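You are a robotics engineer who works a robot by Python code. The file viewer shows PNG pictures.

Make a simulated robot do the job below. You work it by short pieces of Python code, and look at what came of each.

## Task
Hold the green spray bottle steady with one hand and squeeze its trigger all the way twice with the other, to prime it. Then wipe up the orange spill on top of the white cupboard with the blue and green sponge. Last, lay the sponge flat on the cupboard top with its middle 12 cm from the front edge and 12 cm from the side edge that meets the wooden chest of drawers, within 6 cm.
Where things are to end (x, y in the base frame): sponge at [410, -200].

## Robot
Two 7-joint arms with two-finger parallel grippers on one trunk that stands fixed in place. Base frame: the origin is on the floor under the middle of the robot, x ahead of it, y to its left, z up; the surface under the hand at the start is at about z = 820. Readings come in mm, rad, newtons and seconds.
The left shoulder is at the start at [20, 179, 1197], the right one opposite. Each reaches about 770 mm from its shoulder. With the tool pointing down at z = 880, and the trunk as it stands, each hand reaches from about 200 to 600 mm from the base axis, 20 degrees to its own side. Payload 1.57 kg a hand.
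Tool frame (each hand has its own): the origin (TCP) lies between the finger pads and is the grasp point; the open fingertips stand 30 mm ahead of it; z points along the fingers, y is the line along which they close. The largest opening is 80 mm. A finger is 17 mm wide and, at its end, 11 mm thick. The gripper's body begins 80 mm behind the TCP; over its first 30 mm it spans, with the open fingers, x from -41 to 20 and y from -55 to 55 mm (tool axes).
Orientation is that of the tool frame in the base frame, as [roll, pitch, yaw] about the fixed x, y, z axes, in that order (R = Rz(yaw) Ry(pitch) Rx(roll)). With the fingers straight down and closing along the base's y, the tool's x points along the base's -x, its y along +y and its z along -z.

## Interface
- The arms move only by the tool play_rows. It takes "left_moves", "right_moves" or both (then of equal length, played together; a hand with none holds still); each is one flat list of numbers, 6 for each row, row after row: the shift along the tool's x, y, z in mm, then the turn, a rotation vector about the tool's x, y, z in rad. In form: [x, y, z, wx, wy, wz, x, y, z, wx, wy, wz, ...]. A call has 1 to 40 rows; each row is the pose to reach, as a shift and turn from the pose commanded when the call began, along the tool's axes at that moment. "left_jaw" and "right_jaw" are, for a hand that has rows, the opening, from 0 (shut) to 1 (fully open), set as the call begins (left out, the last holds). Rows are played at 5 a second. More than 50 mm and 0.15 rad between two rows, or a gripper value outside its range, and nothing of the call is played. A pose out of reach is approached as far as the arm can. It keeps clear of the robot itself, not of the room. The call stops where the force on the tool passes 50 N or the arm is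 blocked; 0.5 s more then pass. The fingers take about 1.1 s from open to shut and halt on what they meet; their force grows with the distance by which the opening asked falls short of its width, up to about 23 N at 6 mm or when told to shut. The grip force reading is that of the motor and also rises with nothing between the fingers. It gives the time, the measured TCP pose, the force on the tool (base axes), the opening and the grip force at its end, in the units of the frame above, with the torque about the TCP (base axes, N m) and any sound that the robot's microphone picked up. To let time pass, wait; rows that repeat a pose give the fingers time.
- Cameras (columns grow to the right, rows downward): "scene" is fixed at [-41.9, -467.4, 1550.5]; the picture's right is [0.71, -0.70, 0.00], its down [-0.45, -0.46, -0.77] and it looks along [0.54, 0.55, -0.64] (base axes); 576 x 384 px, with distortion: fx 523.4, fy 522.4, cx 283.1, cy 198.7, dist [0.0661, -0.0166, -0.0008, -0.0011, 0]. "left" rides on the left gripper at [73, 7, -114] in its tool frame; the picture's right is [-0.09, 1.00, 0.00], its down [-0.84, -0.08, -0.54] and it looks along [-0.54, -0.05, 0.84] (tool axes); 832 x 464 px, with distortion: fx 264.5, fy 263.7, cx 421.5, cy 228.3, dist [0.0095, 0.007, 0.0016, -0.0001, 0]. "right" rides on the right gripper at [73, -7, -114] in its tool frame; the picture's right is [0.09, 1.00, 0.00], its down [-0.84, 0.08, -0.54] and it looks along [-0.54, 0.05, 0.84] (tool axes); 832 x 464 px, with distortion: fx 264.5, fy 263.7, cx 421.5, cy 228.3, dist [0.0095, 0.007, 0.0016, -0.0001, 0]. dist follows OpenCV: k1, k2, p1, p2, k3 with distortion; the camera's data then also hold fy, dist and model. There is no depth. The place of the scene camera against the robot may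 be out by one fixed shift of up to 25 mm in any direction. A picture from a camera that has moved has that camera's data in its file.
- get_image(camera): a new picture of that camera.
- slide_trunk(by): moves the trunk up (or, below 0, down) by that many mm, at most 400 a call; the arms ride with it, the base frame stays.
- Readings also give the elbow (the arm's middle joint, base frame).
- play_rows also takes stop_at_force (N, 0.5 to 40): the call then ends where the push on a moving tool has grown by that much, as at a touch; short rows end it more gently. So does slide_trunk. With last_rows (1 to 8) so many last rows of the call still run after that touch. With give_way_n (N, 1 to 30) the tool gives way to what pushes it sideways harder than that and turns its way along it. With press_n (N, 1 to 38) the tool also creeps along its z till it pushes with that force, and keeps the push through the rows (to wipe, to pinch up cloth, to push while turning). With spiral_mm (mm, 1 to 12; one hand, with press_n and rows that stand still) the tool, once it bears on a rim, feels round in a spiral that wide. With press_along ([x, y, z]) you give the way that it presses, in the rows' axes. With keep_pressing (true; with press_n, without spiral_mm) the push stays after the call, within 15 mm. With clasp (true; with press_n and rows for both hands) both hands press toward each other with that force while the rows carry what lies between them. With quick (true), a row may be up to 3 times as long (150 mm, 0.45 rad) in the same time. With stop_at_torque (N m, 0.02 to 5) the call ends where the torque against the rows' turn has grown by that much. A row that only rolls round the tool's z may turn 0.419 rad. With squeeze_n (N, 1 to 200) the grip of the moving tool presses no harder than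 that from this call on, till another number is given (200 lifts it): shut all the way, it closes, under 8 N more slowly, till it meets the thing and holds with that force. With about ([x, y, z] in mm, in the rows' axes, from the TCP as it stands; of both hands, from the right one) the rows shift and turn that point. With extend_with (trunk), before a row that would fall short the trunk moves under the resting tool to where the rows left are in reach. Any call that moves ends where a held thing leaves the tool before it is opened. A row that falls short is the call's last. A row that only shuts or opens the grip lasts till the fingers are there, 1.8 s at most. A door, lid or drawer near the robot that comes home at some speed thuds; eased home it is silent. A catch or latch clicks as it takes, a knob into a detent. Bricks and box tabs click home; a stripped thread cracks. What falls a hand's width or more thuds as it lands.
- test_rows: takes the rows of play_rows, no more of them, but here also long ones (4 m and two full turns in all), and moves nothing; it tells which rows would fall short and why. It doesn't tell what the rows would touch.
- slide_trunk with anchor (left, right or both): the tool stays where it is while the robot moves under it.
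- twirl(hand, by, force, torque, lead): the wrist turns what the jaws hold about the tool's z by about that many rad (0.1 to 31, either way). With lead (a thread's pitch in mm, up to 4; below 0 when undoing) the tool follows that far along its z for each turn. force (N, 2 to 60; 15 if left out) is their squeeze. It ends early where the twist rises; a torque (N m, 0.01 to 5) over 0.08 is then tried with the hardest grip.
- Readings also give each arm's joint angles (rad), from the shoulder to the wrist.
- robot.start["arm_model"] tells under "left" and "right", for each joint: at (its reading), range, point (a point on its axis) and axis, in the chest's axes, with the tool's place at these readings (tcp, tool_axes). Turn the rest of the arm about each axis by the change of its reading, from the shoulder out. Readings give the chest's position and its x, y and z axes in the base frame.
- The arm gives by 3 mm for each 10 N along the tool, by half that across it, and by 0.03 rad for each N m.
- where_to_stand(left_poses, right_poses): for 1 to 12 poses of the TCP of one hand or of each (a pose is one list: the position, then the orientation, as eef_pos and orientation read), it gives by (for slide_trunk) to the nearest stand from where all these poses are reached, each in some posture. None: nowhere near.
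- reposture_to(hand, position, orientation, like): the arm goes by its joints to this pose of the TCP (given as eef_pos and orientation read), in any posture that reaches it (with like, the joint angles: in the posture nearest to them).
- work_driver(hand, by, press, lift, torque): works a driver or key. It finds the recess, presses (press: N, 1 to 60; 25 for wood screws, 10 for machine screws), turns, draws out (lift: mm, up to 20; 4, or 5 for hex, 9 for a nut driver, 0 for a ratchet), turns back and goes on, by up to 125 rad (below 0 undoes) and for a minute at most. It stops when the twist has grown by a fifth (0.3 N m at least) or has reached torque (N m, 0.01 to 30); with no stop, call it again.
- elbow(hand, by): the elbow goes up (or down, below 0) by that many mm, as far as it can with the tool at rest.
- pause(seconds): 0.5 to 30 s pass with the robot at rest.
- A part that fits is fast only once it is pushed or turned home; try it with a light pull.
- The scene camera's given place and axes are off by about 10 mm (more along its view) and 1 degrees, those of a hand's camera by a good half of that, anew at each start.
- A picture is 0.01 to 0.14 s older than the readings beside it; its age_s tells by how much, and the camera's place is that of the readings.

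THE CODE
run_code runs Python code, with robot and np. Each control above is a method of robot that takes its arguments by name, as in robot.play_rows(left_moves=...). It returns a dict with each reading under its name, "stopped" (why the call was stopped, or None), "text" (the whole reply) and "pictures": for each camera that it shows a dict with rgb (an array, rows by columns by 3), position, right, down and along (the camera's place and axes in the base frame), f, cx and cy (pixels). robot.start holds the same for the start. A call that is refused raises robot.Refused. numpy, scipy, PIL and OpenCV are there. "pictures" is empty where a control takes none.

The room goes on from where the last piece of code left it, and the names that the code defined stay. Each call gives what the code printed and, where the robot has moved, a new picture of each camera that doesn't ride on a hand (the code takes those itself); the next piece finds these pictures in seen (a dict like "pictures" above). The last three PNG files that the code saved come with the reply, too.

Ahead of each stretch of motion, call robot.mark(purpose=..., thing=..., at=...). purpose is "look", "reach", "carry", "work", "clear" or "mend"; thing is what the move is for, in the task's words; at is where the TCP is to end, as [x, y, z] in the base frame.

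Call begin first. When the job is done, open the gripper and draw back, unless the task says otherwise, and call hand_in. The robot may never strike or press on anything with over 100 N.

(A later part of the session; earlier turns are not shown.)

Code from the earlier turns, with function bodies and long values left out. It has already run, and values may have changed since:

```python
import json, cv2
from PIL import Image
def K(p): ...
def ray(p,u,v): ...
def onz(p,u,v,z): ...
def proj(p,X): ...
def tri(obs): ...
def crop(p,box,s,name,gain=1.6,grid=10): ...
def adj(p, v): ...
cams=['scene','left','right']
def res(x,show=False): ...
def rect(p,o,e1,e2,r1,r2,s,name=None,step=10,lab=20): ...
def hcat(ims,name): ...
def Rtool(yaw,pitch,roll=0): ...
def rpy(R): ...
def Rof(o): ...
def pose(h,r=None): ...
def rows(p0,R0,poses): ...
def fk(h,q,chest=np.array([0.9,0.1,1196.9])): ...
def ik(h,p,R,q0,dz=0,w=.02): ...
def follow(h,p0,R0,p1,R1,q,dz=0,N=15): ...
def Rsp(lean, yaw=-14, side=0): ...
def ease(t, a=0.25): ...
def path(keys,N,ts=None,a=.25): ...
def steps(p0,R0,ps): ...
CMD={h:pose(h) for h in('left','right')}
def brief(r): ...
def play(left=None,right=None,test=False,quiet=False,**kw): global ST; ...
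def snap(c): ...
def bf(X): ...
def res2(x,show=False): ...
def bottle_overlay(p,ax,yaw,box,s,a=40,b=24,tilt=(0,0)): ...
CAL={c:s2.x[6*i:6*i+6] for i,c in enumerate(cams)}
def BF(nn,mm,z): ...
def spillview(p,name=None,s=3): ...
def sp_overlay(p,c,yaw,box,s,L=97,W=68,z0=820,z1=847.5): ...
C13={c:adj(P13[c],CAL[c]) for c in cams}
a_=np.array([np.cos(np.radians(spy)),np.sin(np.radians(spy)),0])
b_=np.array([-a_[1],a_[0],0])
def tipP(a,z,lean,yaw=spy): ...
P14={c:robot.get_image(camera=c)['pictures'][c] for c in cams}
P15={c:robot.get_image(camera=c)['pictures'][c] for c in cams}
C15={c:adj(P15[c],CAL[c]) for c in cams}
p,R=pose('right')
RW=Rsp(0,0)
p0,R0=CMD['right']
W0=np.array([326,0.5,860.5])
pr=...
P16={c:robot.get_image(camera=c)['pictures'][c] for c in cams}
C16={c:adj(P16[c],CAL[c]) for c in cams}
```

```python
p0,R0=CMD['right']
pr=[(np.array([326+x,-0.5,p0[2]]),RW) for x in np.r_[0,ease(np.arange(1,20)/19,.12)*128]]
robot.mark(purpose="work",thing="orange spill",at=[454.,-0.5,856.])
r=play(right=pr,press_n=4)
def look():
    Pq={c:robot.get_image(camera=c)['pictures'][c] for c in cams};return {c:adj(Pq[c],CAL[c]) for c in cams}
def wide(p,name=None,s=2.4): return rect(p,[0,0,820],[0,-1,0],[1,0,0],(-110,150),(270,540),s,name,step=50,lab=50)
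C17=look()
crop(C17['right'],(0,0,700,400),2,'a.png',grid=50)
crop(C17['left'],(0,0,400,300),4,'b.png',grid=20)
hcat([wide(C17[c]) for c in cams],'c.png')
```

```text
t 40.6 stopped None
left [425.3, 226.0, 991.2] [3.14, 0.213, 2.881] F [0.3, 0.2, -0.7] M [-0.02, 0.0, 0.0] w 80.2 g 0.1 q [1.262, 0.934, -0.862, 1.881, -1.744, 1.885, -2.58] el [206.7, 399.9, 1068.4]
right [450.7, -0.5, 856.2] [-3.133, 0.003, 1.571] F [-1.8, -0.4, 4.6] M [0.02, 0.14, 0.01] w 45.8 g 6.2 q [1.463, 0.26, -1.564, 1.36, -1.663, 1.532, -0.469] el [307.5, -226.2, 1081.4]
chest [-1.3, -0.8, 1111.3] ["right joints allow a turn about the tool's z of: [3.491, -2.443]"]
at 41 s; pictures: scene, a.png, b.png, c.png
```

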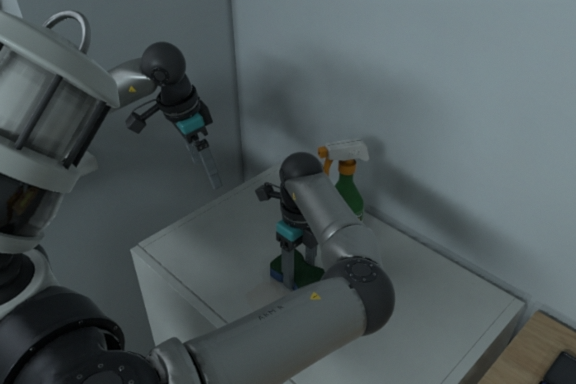

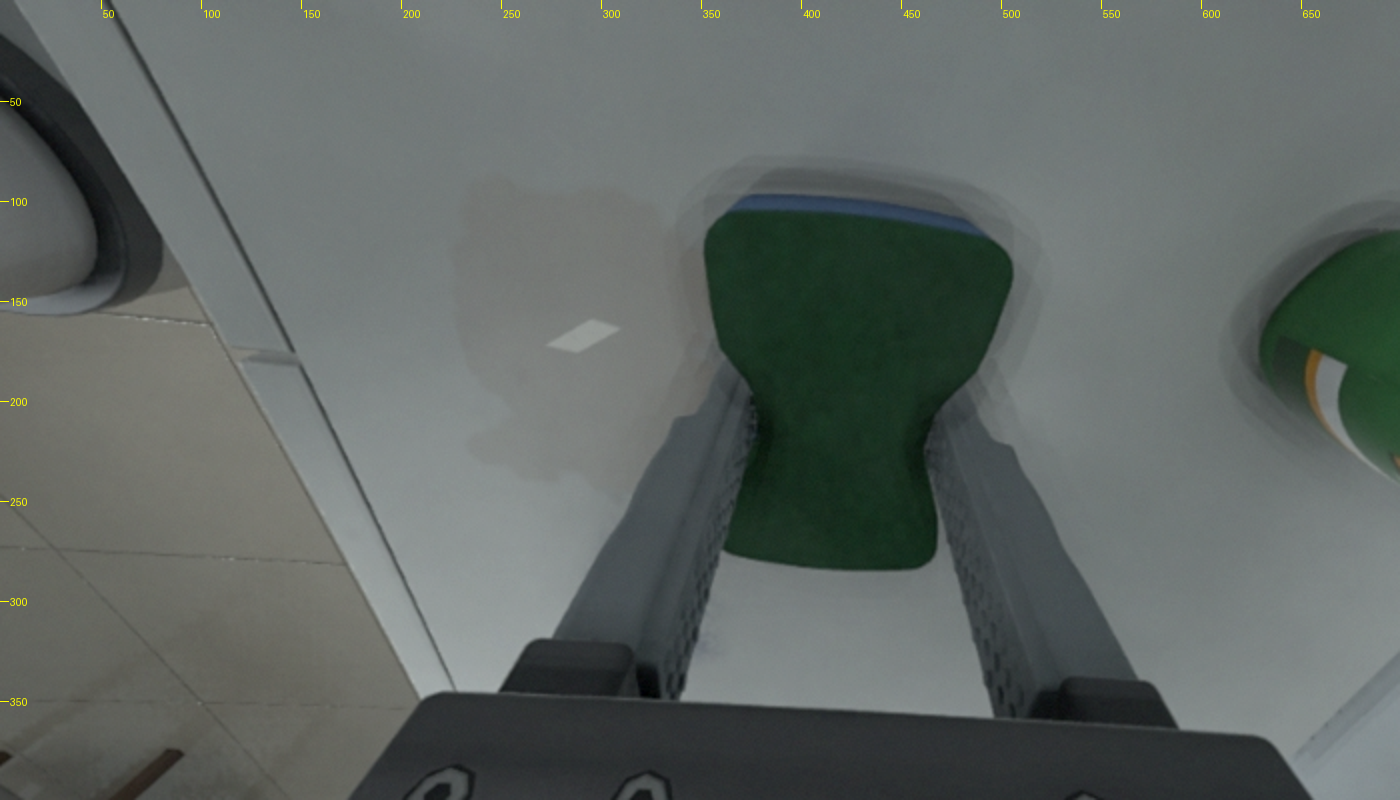

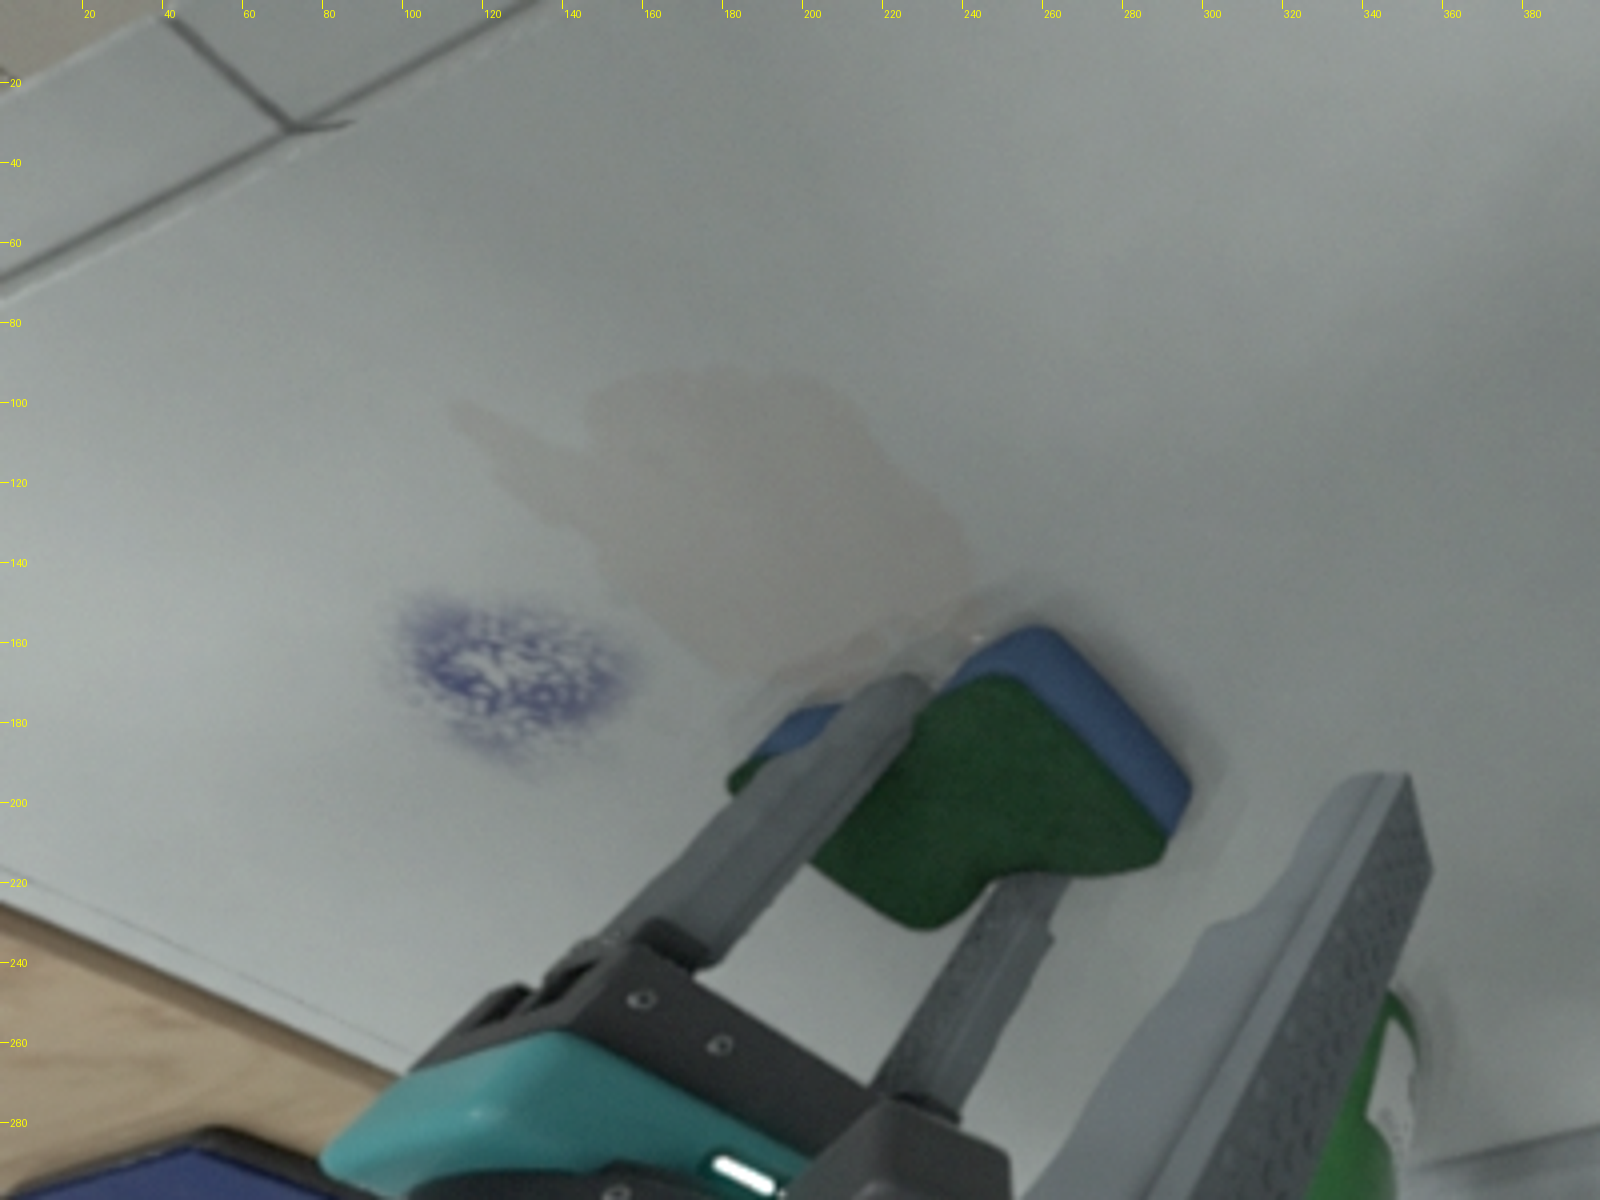

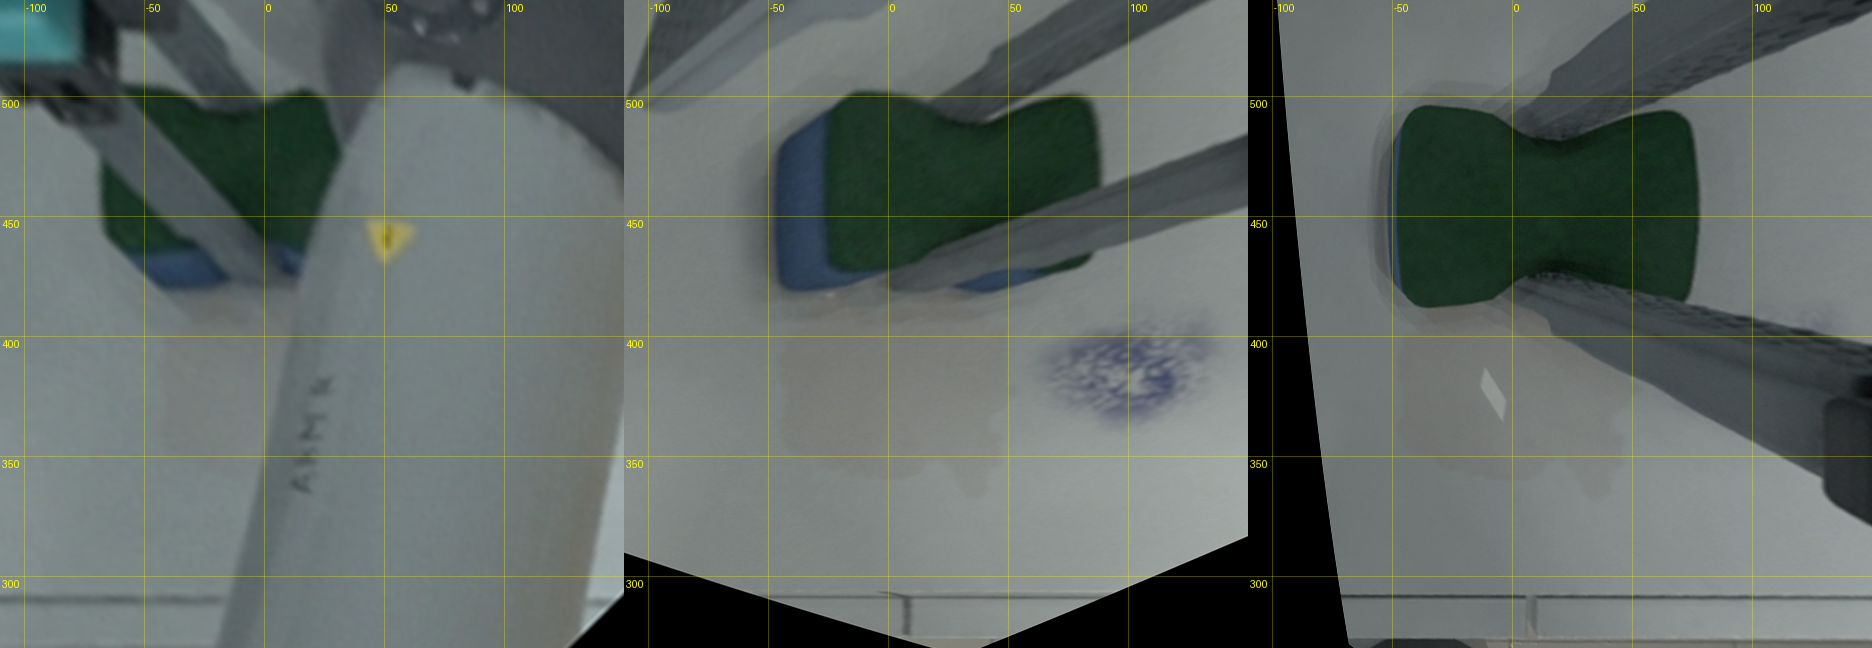

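```python
p0,R0=CMD['right'];z=p0[2]
def loop(x0,x1,ya,yb,N):
    out=[]
    for t in np.arange(1,N+1)/N:
        th=2*np.pi*t;x=(x0+x1)/2+(x0-x1)/2*np.cos(th)
        y=(ya+yb)/2+(ya-yb)/2*np.tanh(3*np.sin(th))
        out.append((np.array([x,y,z]),RW))
    return out
pr=loop(453,326,-8,6,26)
robot.mark(purpose="work",thing="orange spill",at=[float(v) for v in pr[-1][0]])
r=play(right=pr,press_n=5)
C18=look()
def enh(p,name=None,s=3,box=((-110,150),(270,540))):
    im=rect(p,[0,0,820],[0,-1,0],[1,0,0],box[0],box[1],s,None,step=1000,lab=1000)
    a=cv2.GaussianBlur(np.array(im).astype(np.float32),(0,0),2.0)
    d=(a[...,0]-a[...,2])/(a.mean(2)+1);d=d-np.median(d)
    o=Image.fromarray(np.clip(110+d*1500,0,255).astype(np.uint8)).convert('RGB')
    if name:o.save(name)
    return o
crop(C18['right'],(0,0,700,400),2,'a.png',grid=50)
hcat([wide(C18[c]) for c in cams],'c.png')
hcat([enh(C17['left'],s=2.4),enh(C18['left'],s=2.4),enh(C18['right'],s=2.4)],'b.png')
```

```text
t 46.2 stopped None
left [425.5, 226.1, 991.1] [3.14, 0.213, 2.881] F [-0.1, 0.1, -0.3] M [0.01, 0.0, 0.02] w 80.2 g 0.0 q [1.262, 0.934, -0.862, 1.881, -1.744, 1.885, -2.58] el [206.7, 399.9, 1068.4]
right [453.7, -0.5, 854.2] [3.137, -0.006, 1.574] F [-0.9, 0.9, 4.0] M [0.07, 0.07, -0.02] w 45.8 g 5.9 q [1.454, 0.264, -1.557, 1.363, -1.679, 1.525, -0.471] el [306.2, -227.4, 1075.6]
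chest [-1.2, -0.7, 1111.3] ["right joints allow a turn about the tool's z of: [3.491, -2.443]"]
at 46 s; pictures: scene, a.png, c.png, b.png
```

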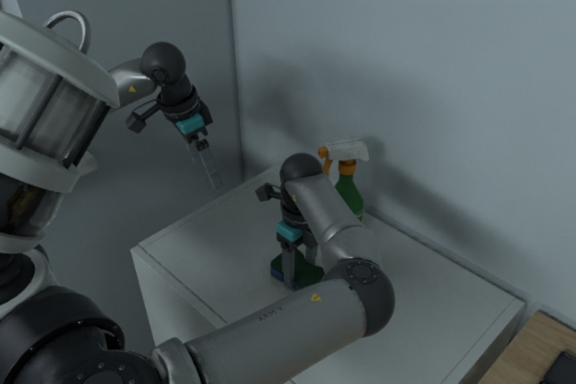

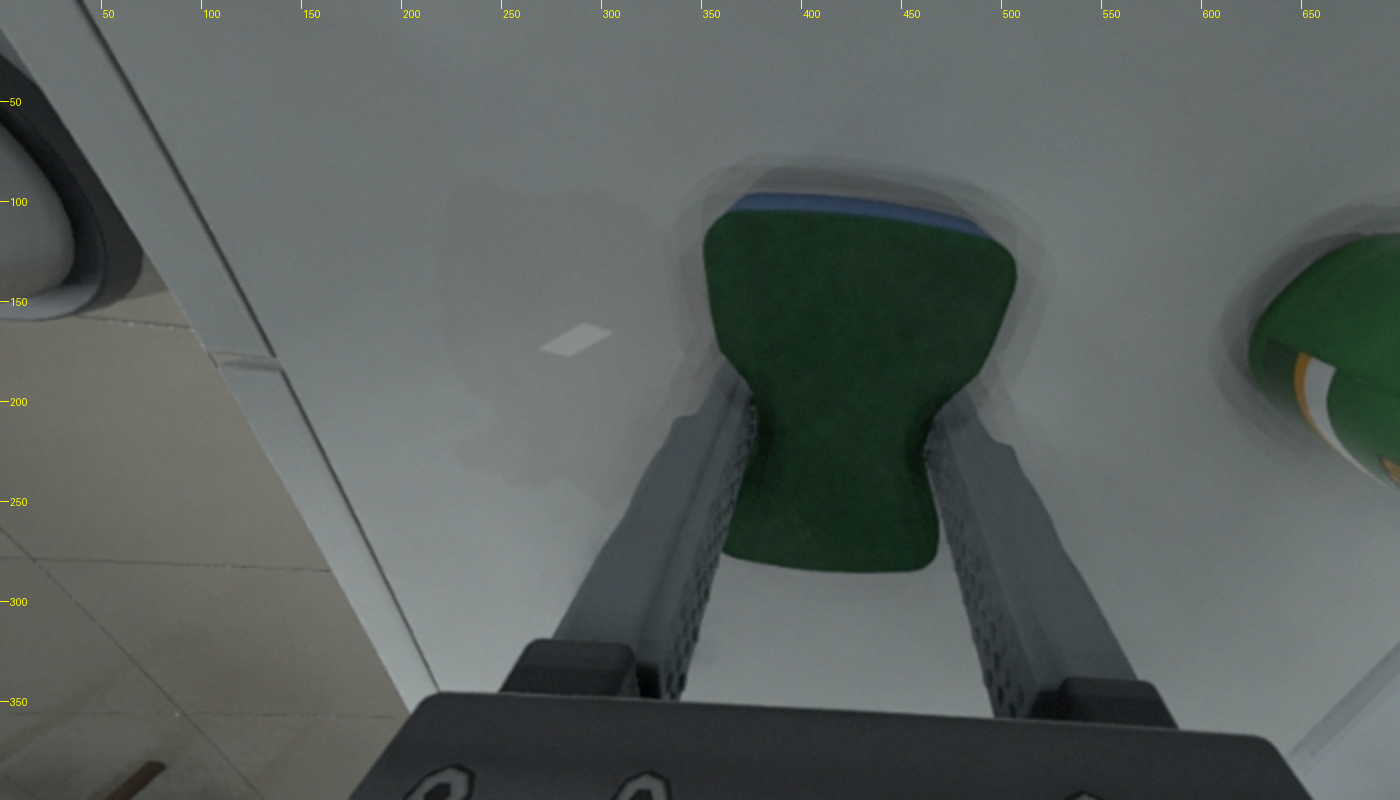

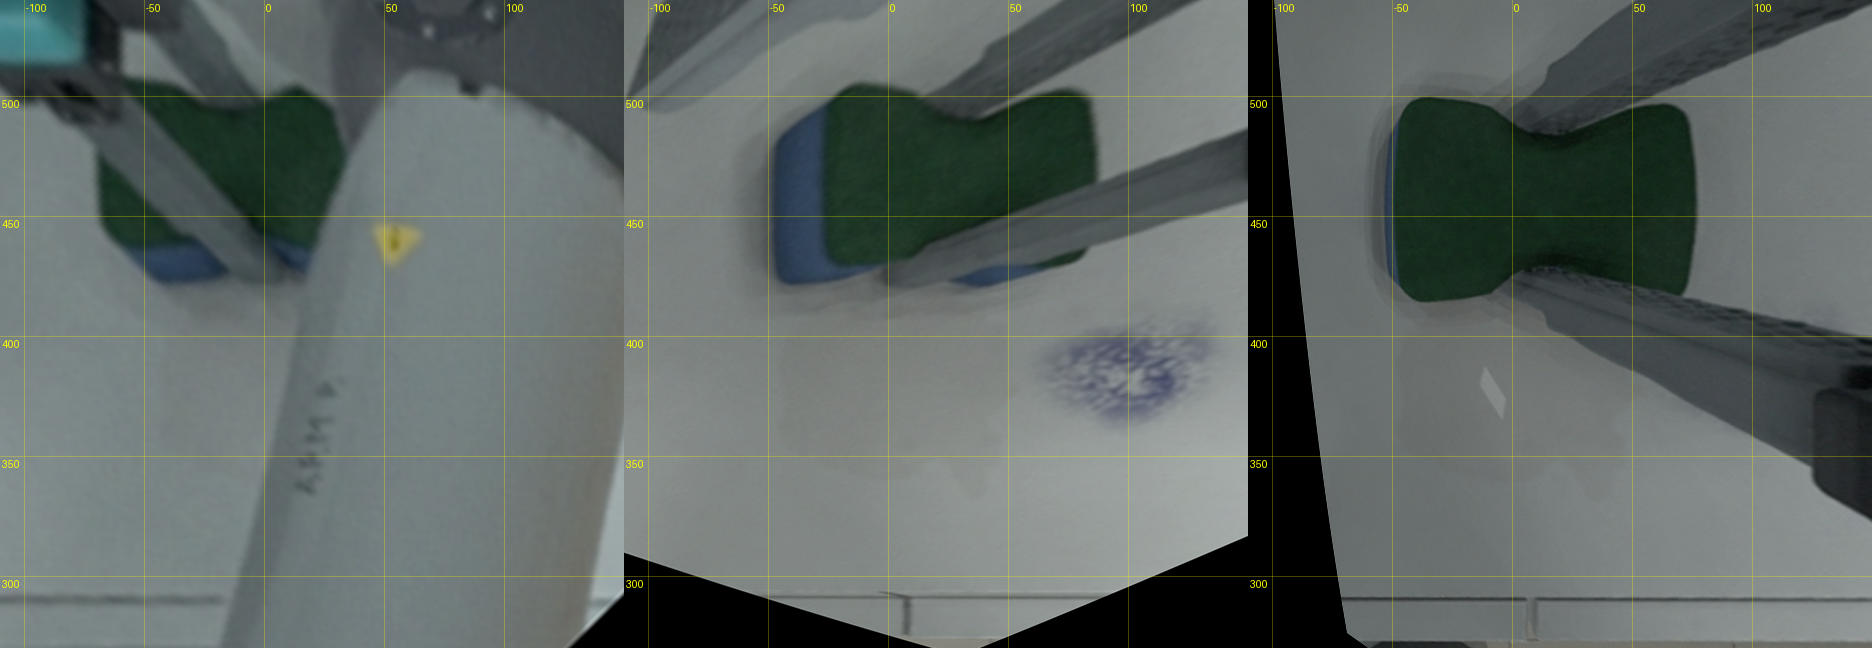

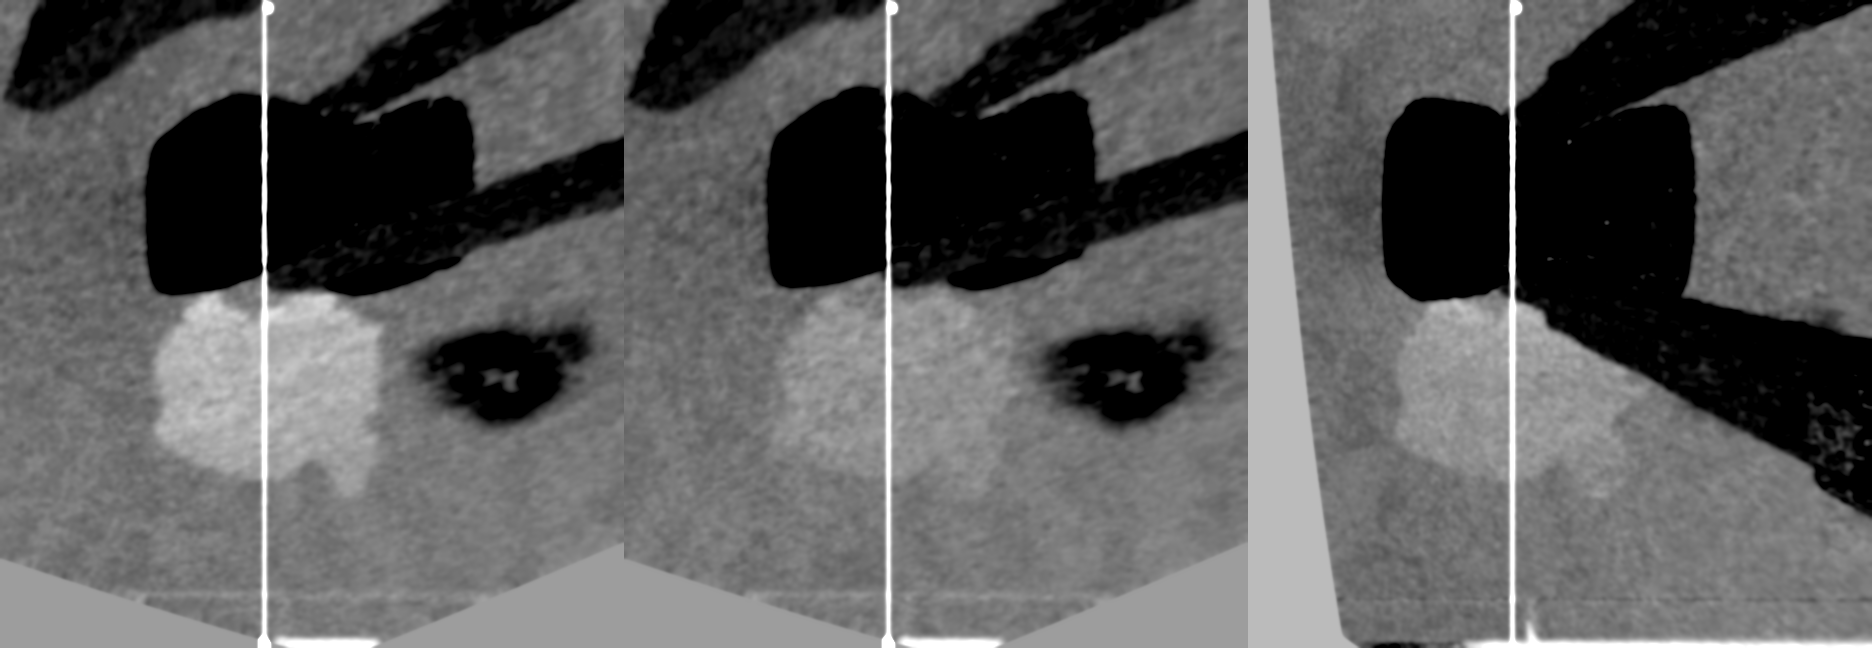

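```python
p0,R0=CMD['right'];z=p0[2]
def strokes(xs,ns,ya=-7,yb=4):
    out=[]
    for (x0,x1),N in zip(zip(xs,xs[1:]),ns):
        for t in np.arange(1,N+1)/N:
            x=x0+(x1-x0)*(1-np.cos(np.pi*t))/2
            y=(ya+yb)/2+(ya-yb)/2*np.tanh(3*np.sin(np.pi*t))*(1 if x1<x0 else -1)
            out.append((np.array([x,y,z]),RW))
    return out
pr=strokes([p0[0],335,425,335,454],[10,8,8,10])
robot.mark(purpose="work",thing="orange spill",at=[float(v) for v in pr[-1][0]])
r=play(right=pr,press_n=4.5)
C19=look()
def film(p):
    def mean(x0,x1,y0,y1):
        X=np.array([[x,y,820] for x in np.arange(x0,x1,1.) for y in np.arange(y0,y1,1.)]);uv=proj(p,X).round().astype(int)
        c=p['rgb'][uv[:,1],uv[:,0]].astype(float).mean(0);return (c[0]-c[2])/c.mean()
    return round(mean(352,398,-25,30)-(mean(352,398,55,75)+mean(305,325,-25,30))/2,4)
print([film(c['left']) for c in(C13,C17,C18,C19)])
crop(C19['right'],(0,0,700,400),2,'a.png',grid=50)
crop(C19['left'],(0,0,400,300),4,'c.png',grid=20)
hcat([enh(C19['left'],s=2.4),enh(C19['right'],s=2.4)],'b.png')
```

```text
t 53.8 stopped None
left [425.5, 226.1, 991.1] [3.14, 0.213, 2.881] F [-0.1, 0.3, -0.3] M [0.0, -0.01, 0.01] w 80.2 g 0.0 q [1.262, 0.934, -0.862, 1.881, -1.744, 1.885, -2.58] el [206.7, 399.9, 1068.4]
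right [453.6, 0.0, 853.9] [-3.14, 0.001, 1.566] F [-2.0, 0.8, 4.1] M [-0.01, 0.07, 0.0] w 45.8 g 5.8 q [1.447, 0.257, -1.546, 1.351, -1.686, 1.539, -0.471] el [305.3, -228.5, 1078.6]
chest [-1.1, -0.7, 1111.3] ["right joints allow a turn about the tool's z of: [3.491, -2.443]"]
[np.float64(0.6318), np.float64(0.0527), np.float64(0.0268), np.float64(0.0105)]
at 54 s; pictures: scene, a.png, c.png, b.png
```

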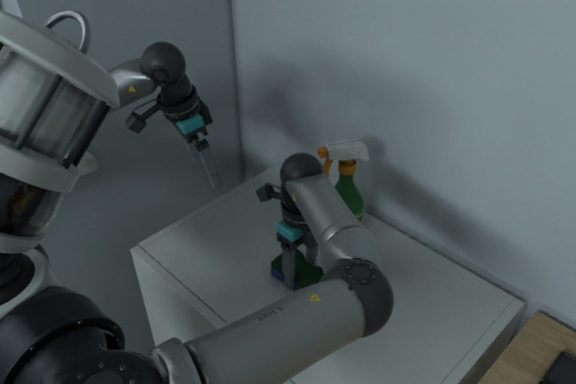

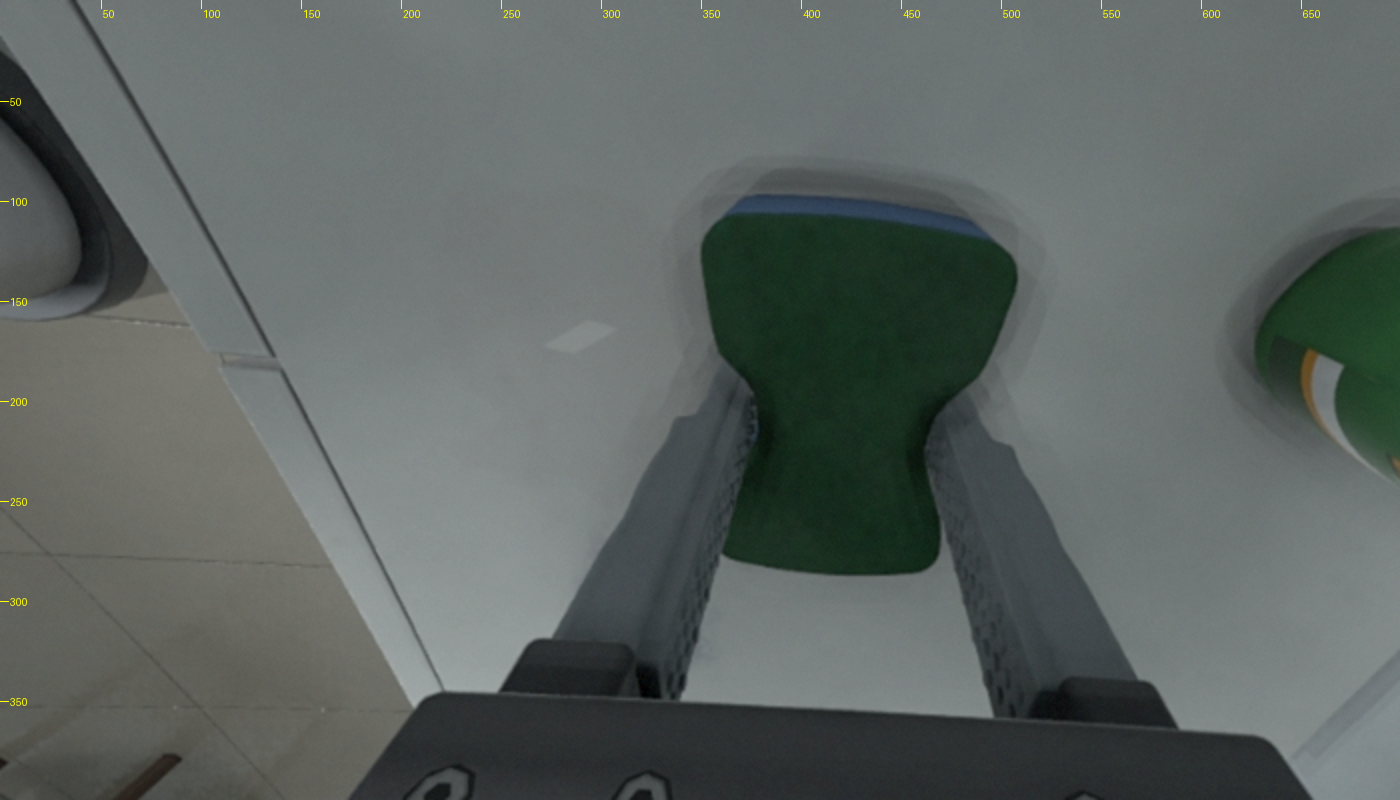

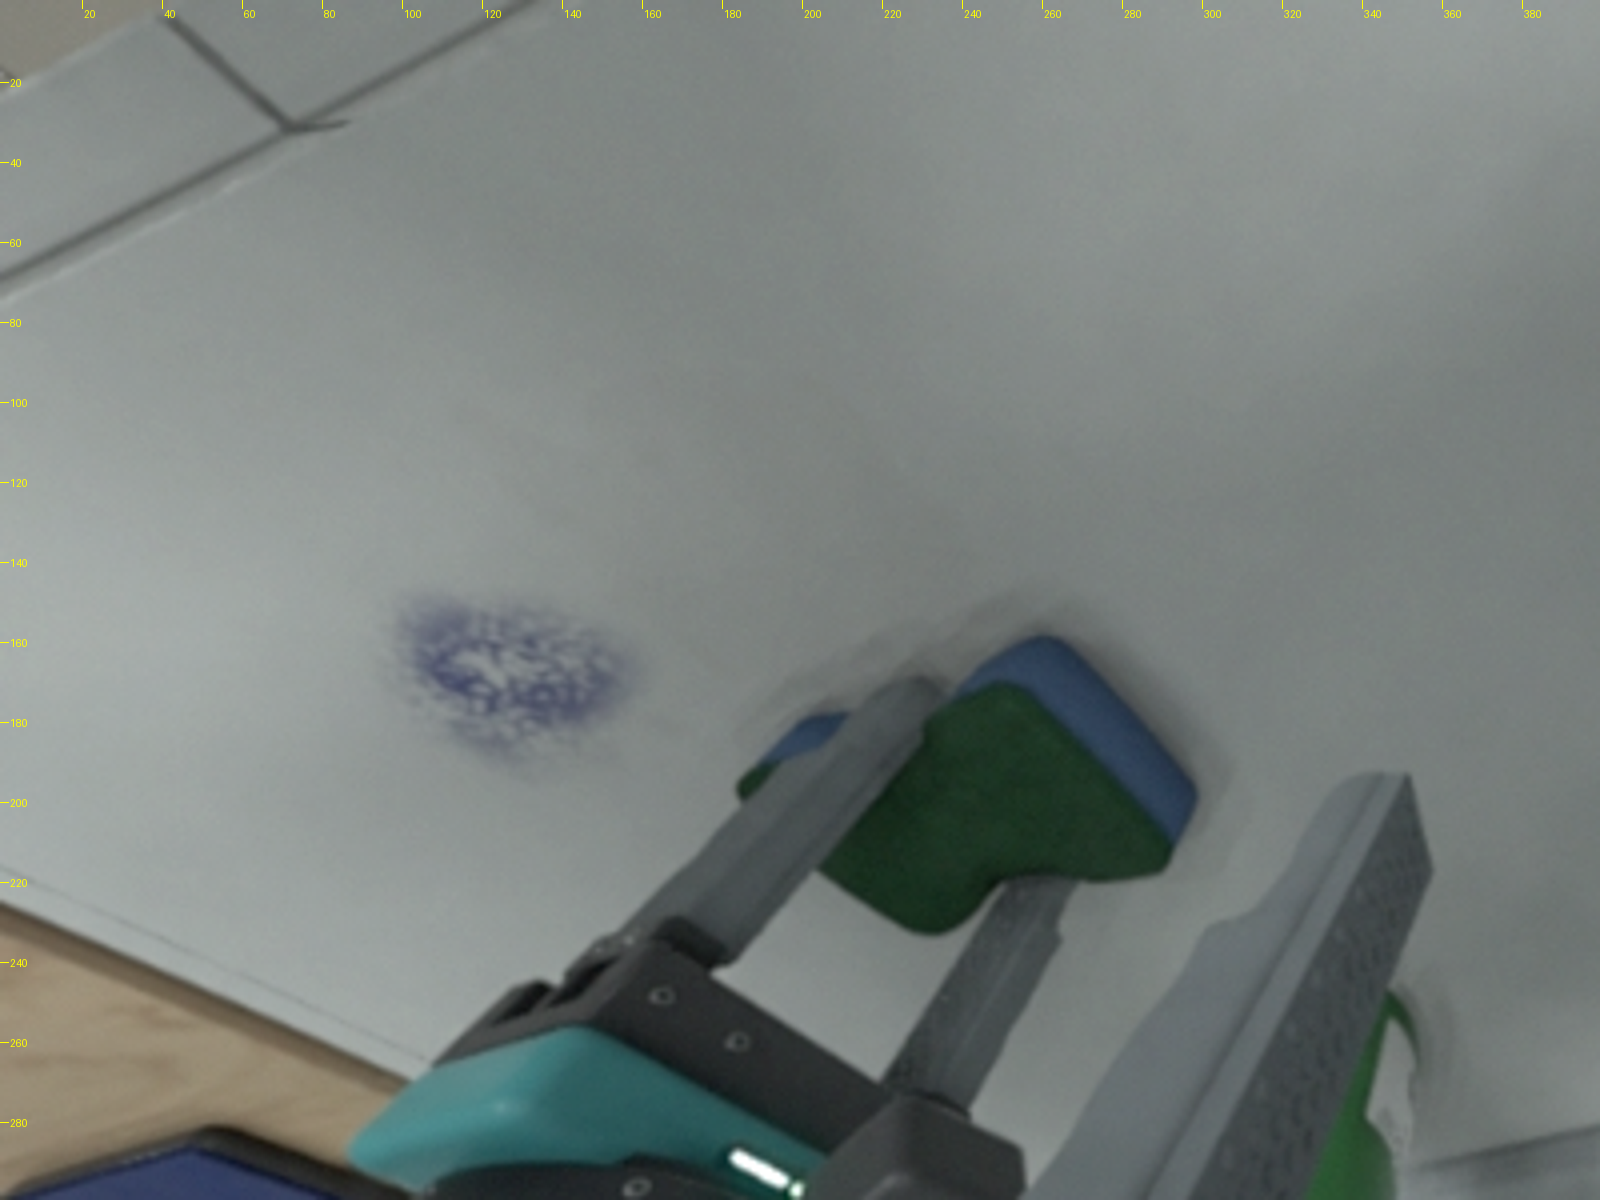

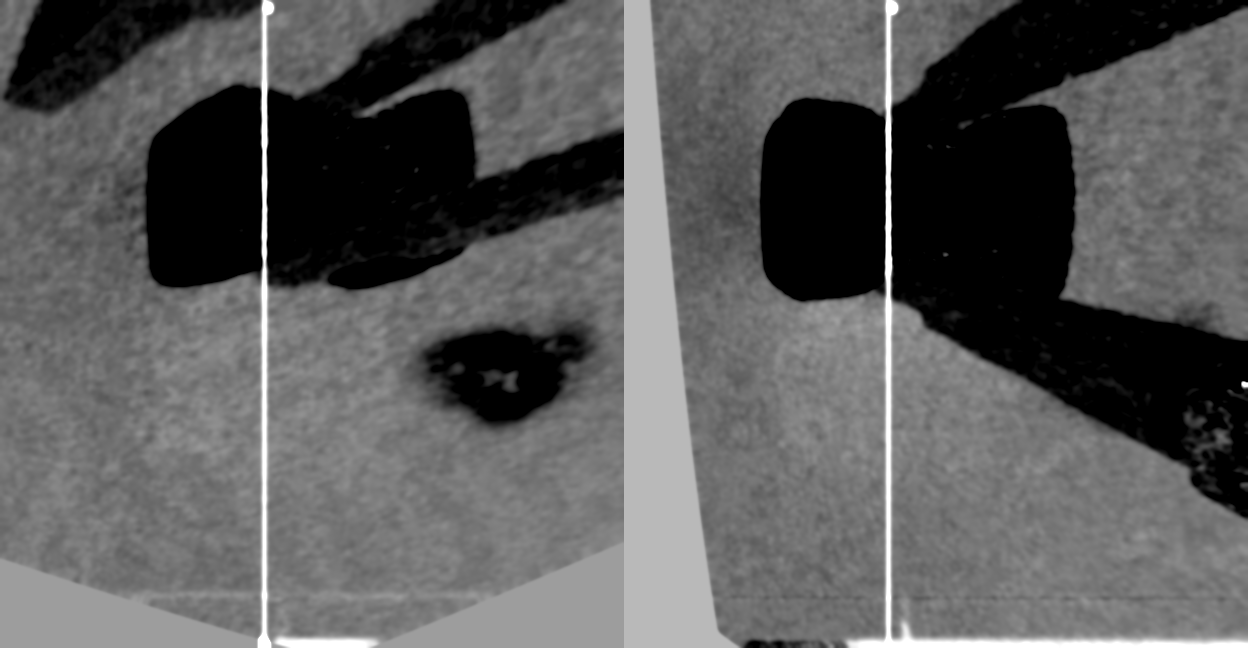

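```python
p0,R0=CMD['right'];z=p0[2]
pr=strokes([p0[0],335,425,335,454],[10,8,8,10],ya=-5,yb=10)
robot.mark(purpose="work",thing="orange spill",at=[float(v) for v in pr[-1][0]])
r=play(right=pr,press_n=4.5)
C20=look()
print([film(c['left']) for c in(C19,C20)])
crop(C20['right'],(0,0,700,400),2,'a.png',grid=50)
hcat([enh(C20['left'],s=2.4),enh(C20['right'],s=2.4)],'b.png')
```

```text
t 61.5 stopped None
left [425.5, 226.2, 991.1] [3.14, 0.213, 2.881] F [0.2, 0.1, 0.2] M [0.0, 0.05, 0.01] w 80.2 g 0.0 q [1.262, 0.934, -0.862, 1.881, -1.744, 1.885, -2.58] el [206.7, 399.9, 1068.4]
right [454.1, 0.5, 852.7] [-3.14, -0.001, 1.579] F [-1.9, 1.5, 4.4] M [0.02, 0.07, -0.02] w 45.8 g 5.5 q [1.438, 0.253, -1.536, 1.349, -1.696, 1.541, -0.483] el [308.9, -223.3, 1075.6]
chest [-1.2, -0.6, 1111.3] ["right joints allow a turn about the tool's z of: [3.491, -2.443]"]
[np.float64(0.0105), np.float64(0.0068)]
at 61 s; pictures: scene, a.png, b.png
```

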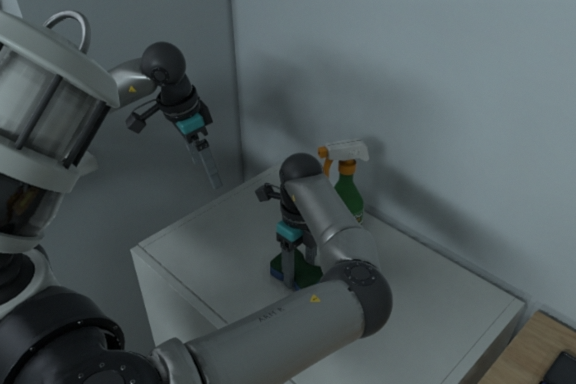

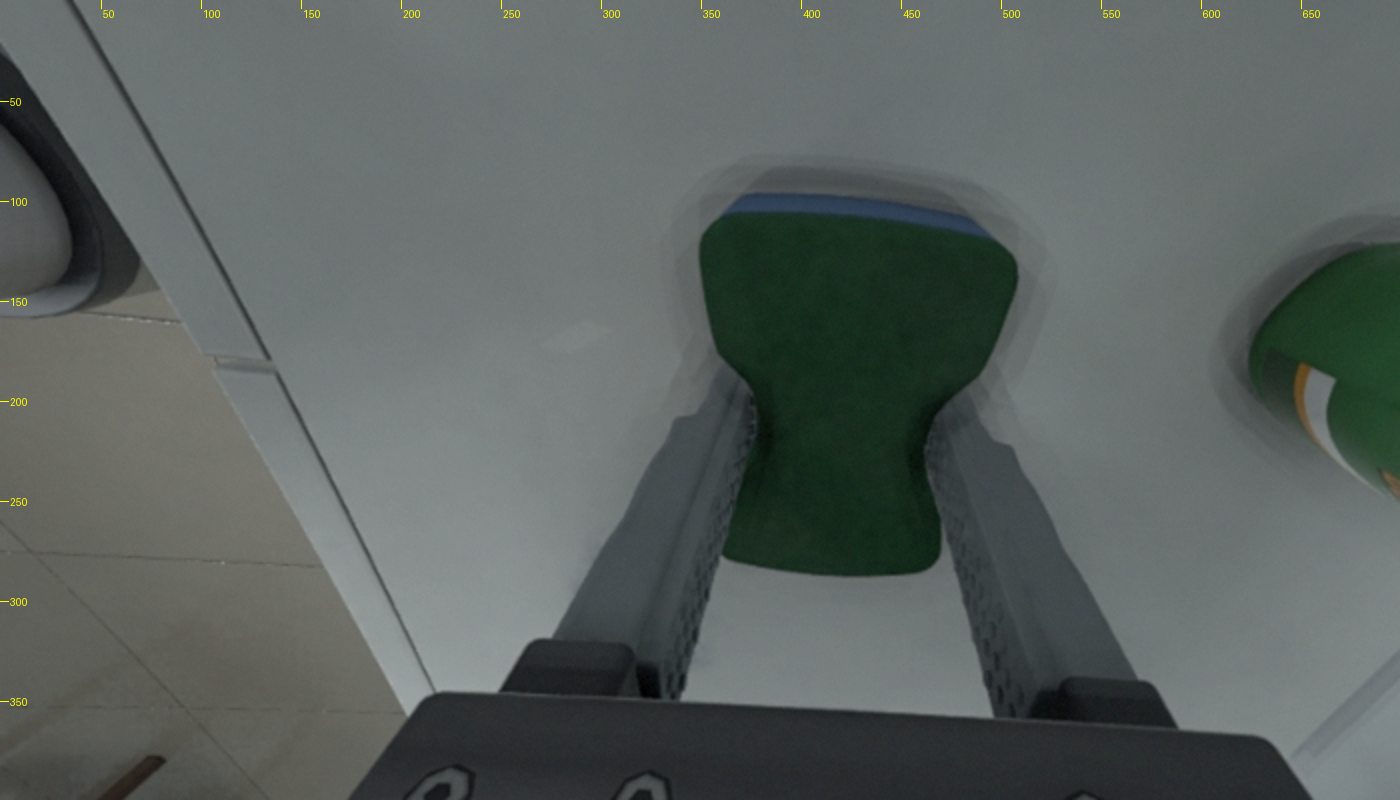

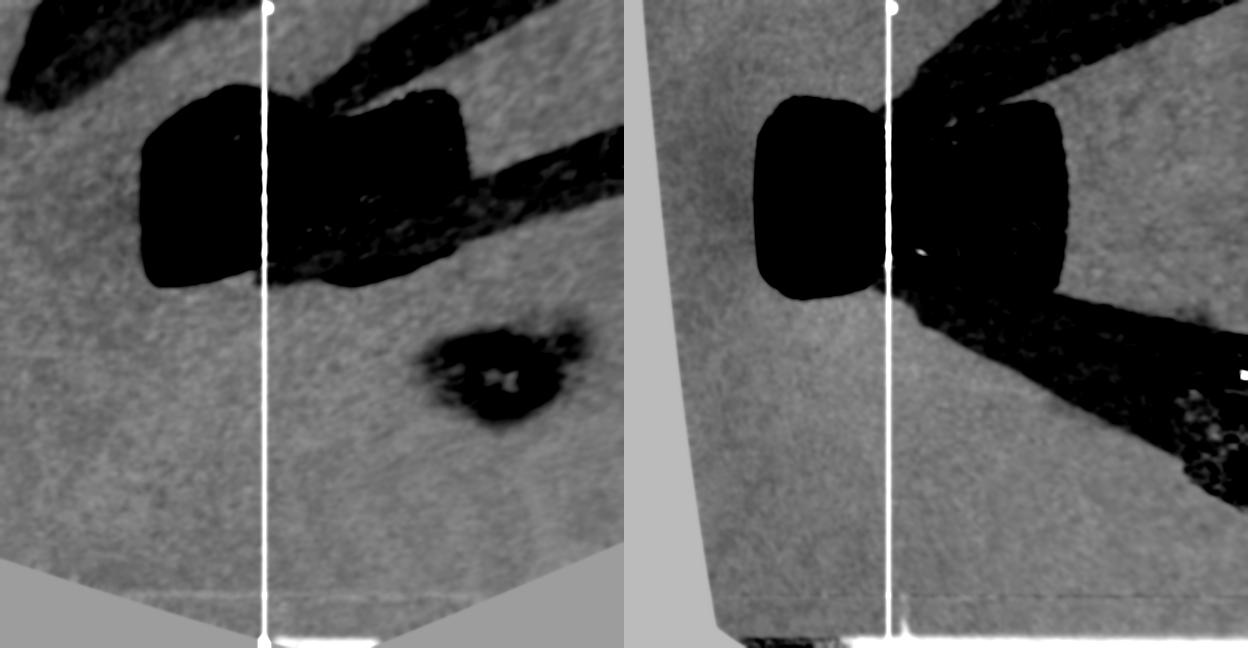

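```python
p0,R0=CMD['right'];G=np.array([410,-200.5,855.])
pr=path([(p0,R0),(p0+[-3,-14,27],RW),(np.array([432,-100,890]),RW),(G+[3,14,25],RW),(G,RW)],11,ts=[0,.22,.5,.78,1],a=.2)
print(steps(p0,R0,pr))
robot.mark(purpose="carry",thing="blue and green sponge",at=[float(v) for v in G])
r=play(right=pr)
C21=look()
crop(C21['left'],(0,0,420,320),4,'a.png',grid=50)
hcat([enh(C21['left'],s=2.4),wide(C21['left'])],'b.png')
crop(C21['right'],(0,0,832,400),2,'c.png',grid=50)
```

```text
(np.float64(42.76139667648574), 0.004308220394472794)
t 63.9 stopped None
left [425.6, 226.1, 991.1] [3.14, 0.213, 2.881] F [0.2, 0.8, -0.4] M [0.0, 0.04, -0.01] w 80.2 g 0.0 q [1.262, 0.934, -0.862, 1.881, -1.744, 1.885, -2.58] el [206.7, 399.9, 1068.4]
right [409.5, -200.7, 855.8] [3.133, 0.006, 1.568] F [0.2, -0.2, 2.1] M [-0.02, 0.04, 0.0] w 45.8 g 6.2 q [1.401, 0.911, -1.501, 1.81, -1.695, 1.531, -0.67] el [221.2, -390.4, 1079.7]
chest [-1.0, -0.7, 1111.3] ["right joints allow a turn about the tool's z of: [3.665, -2.269]"]
at 64 s; pictures: scene, a.png, b.png, c.png
```

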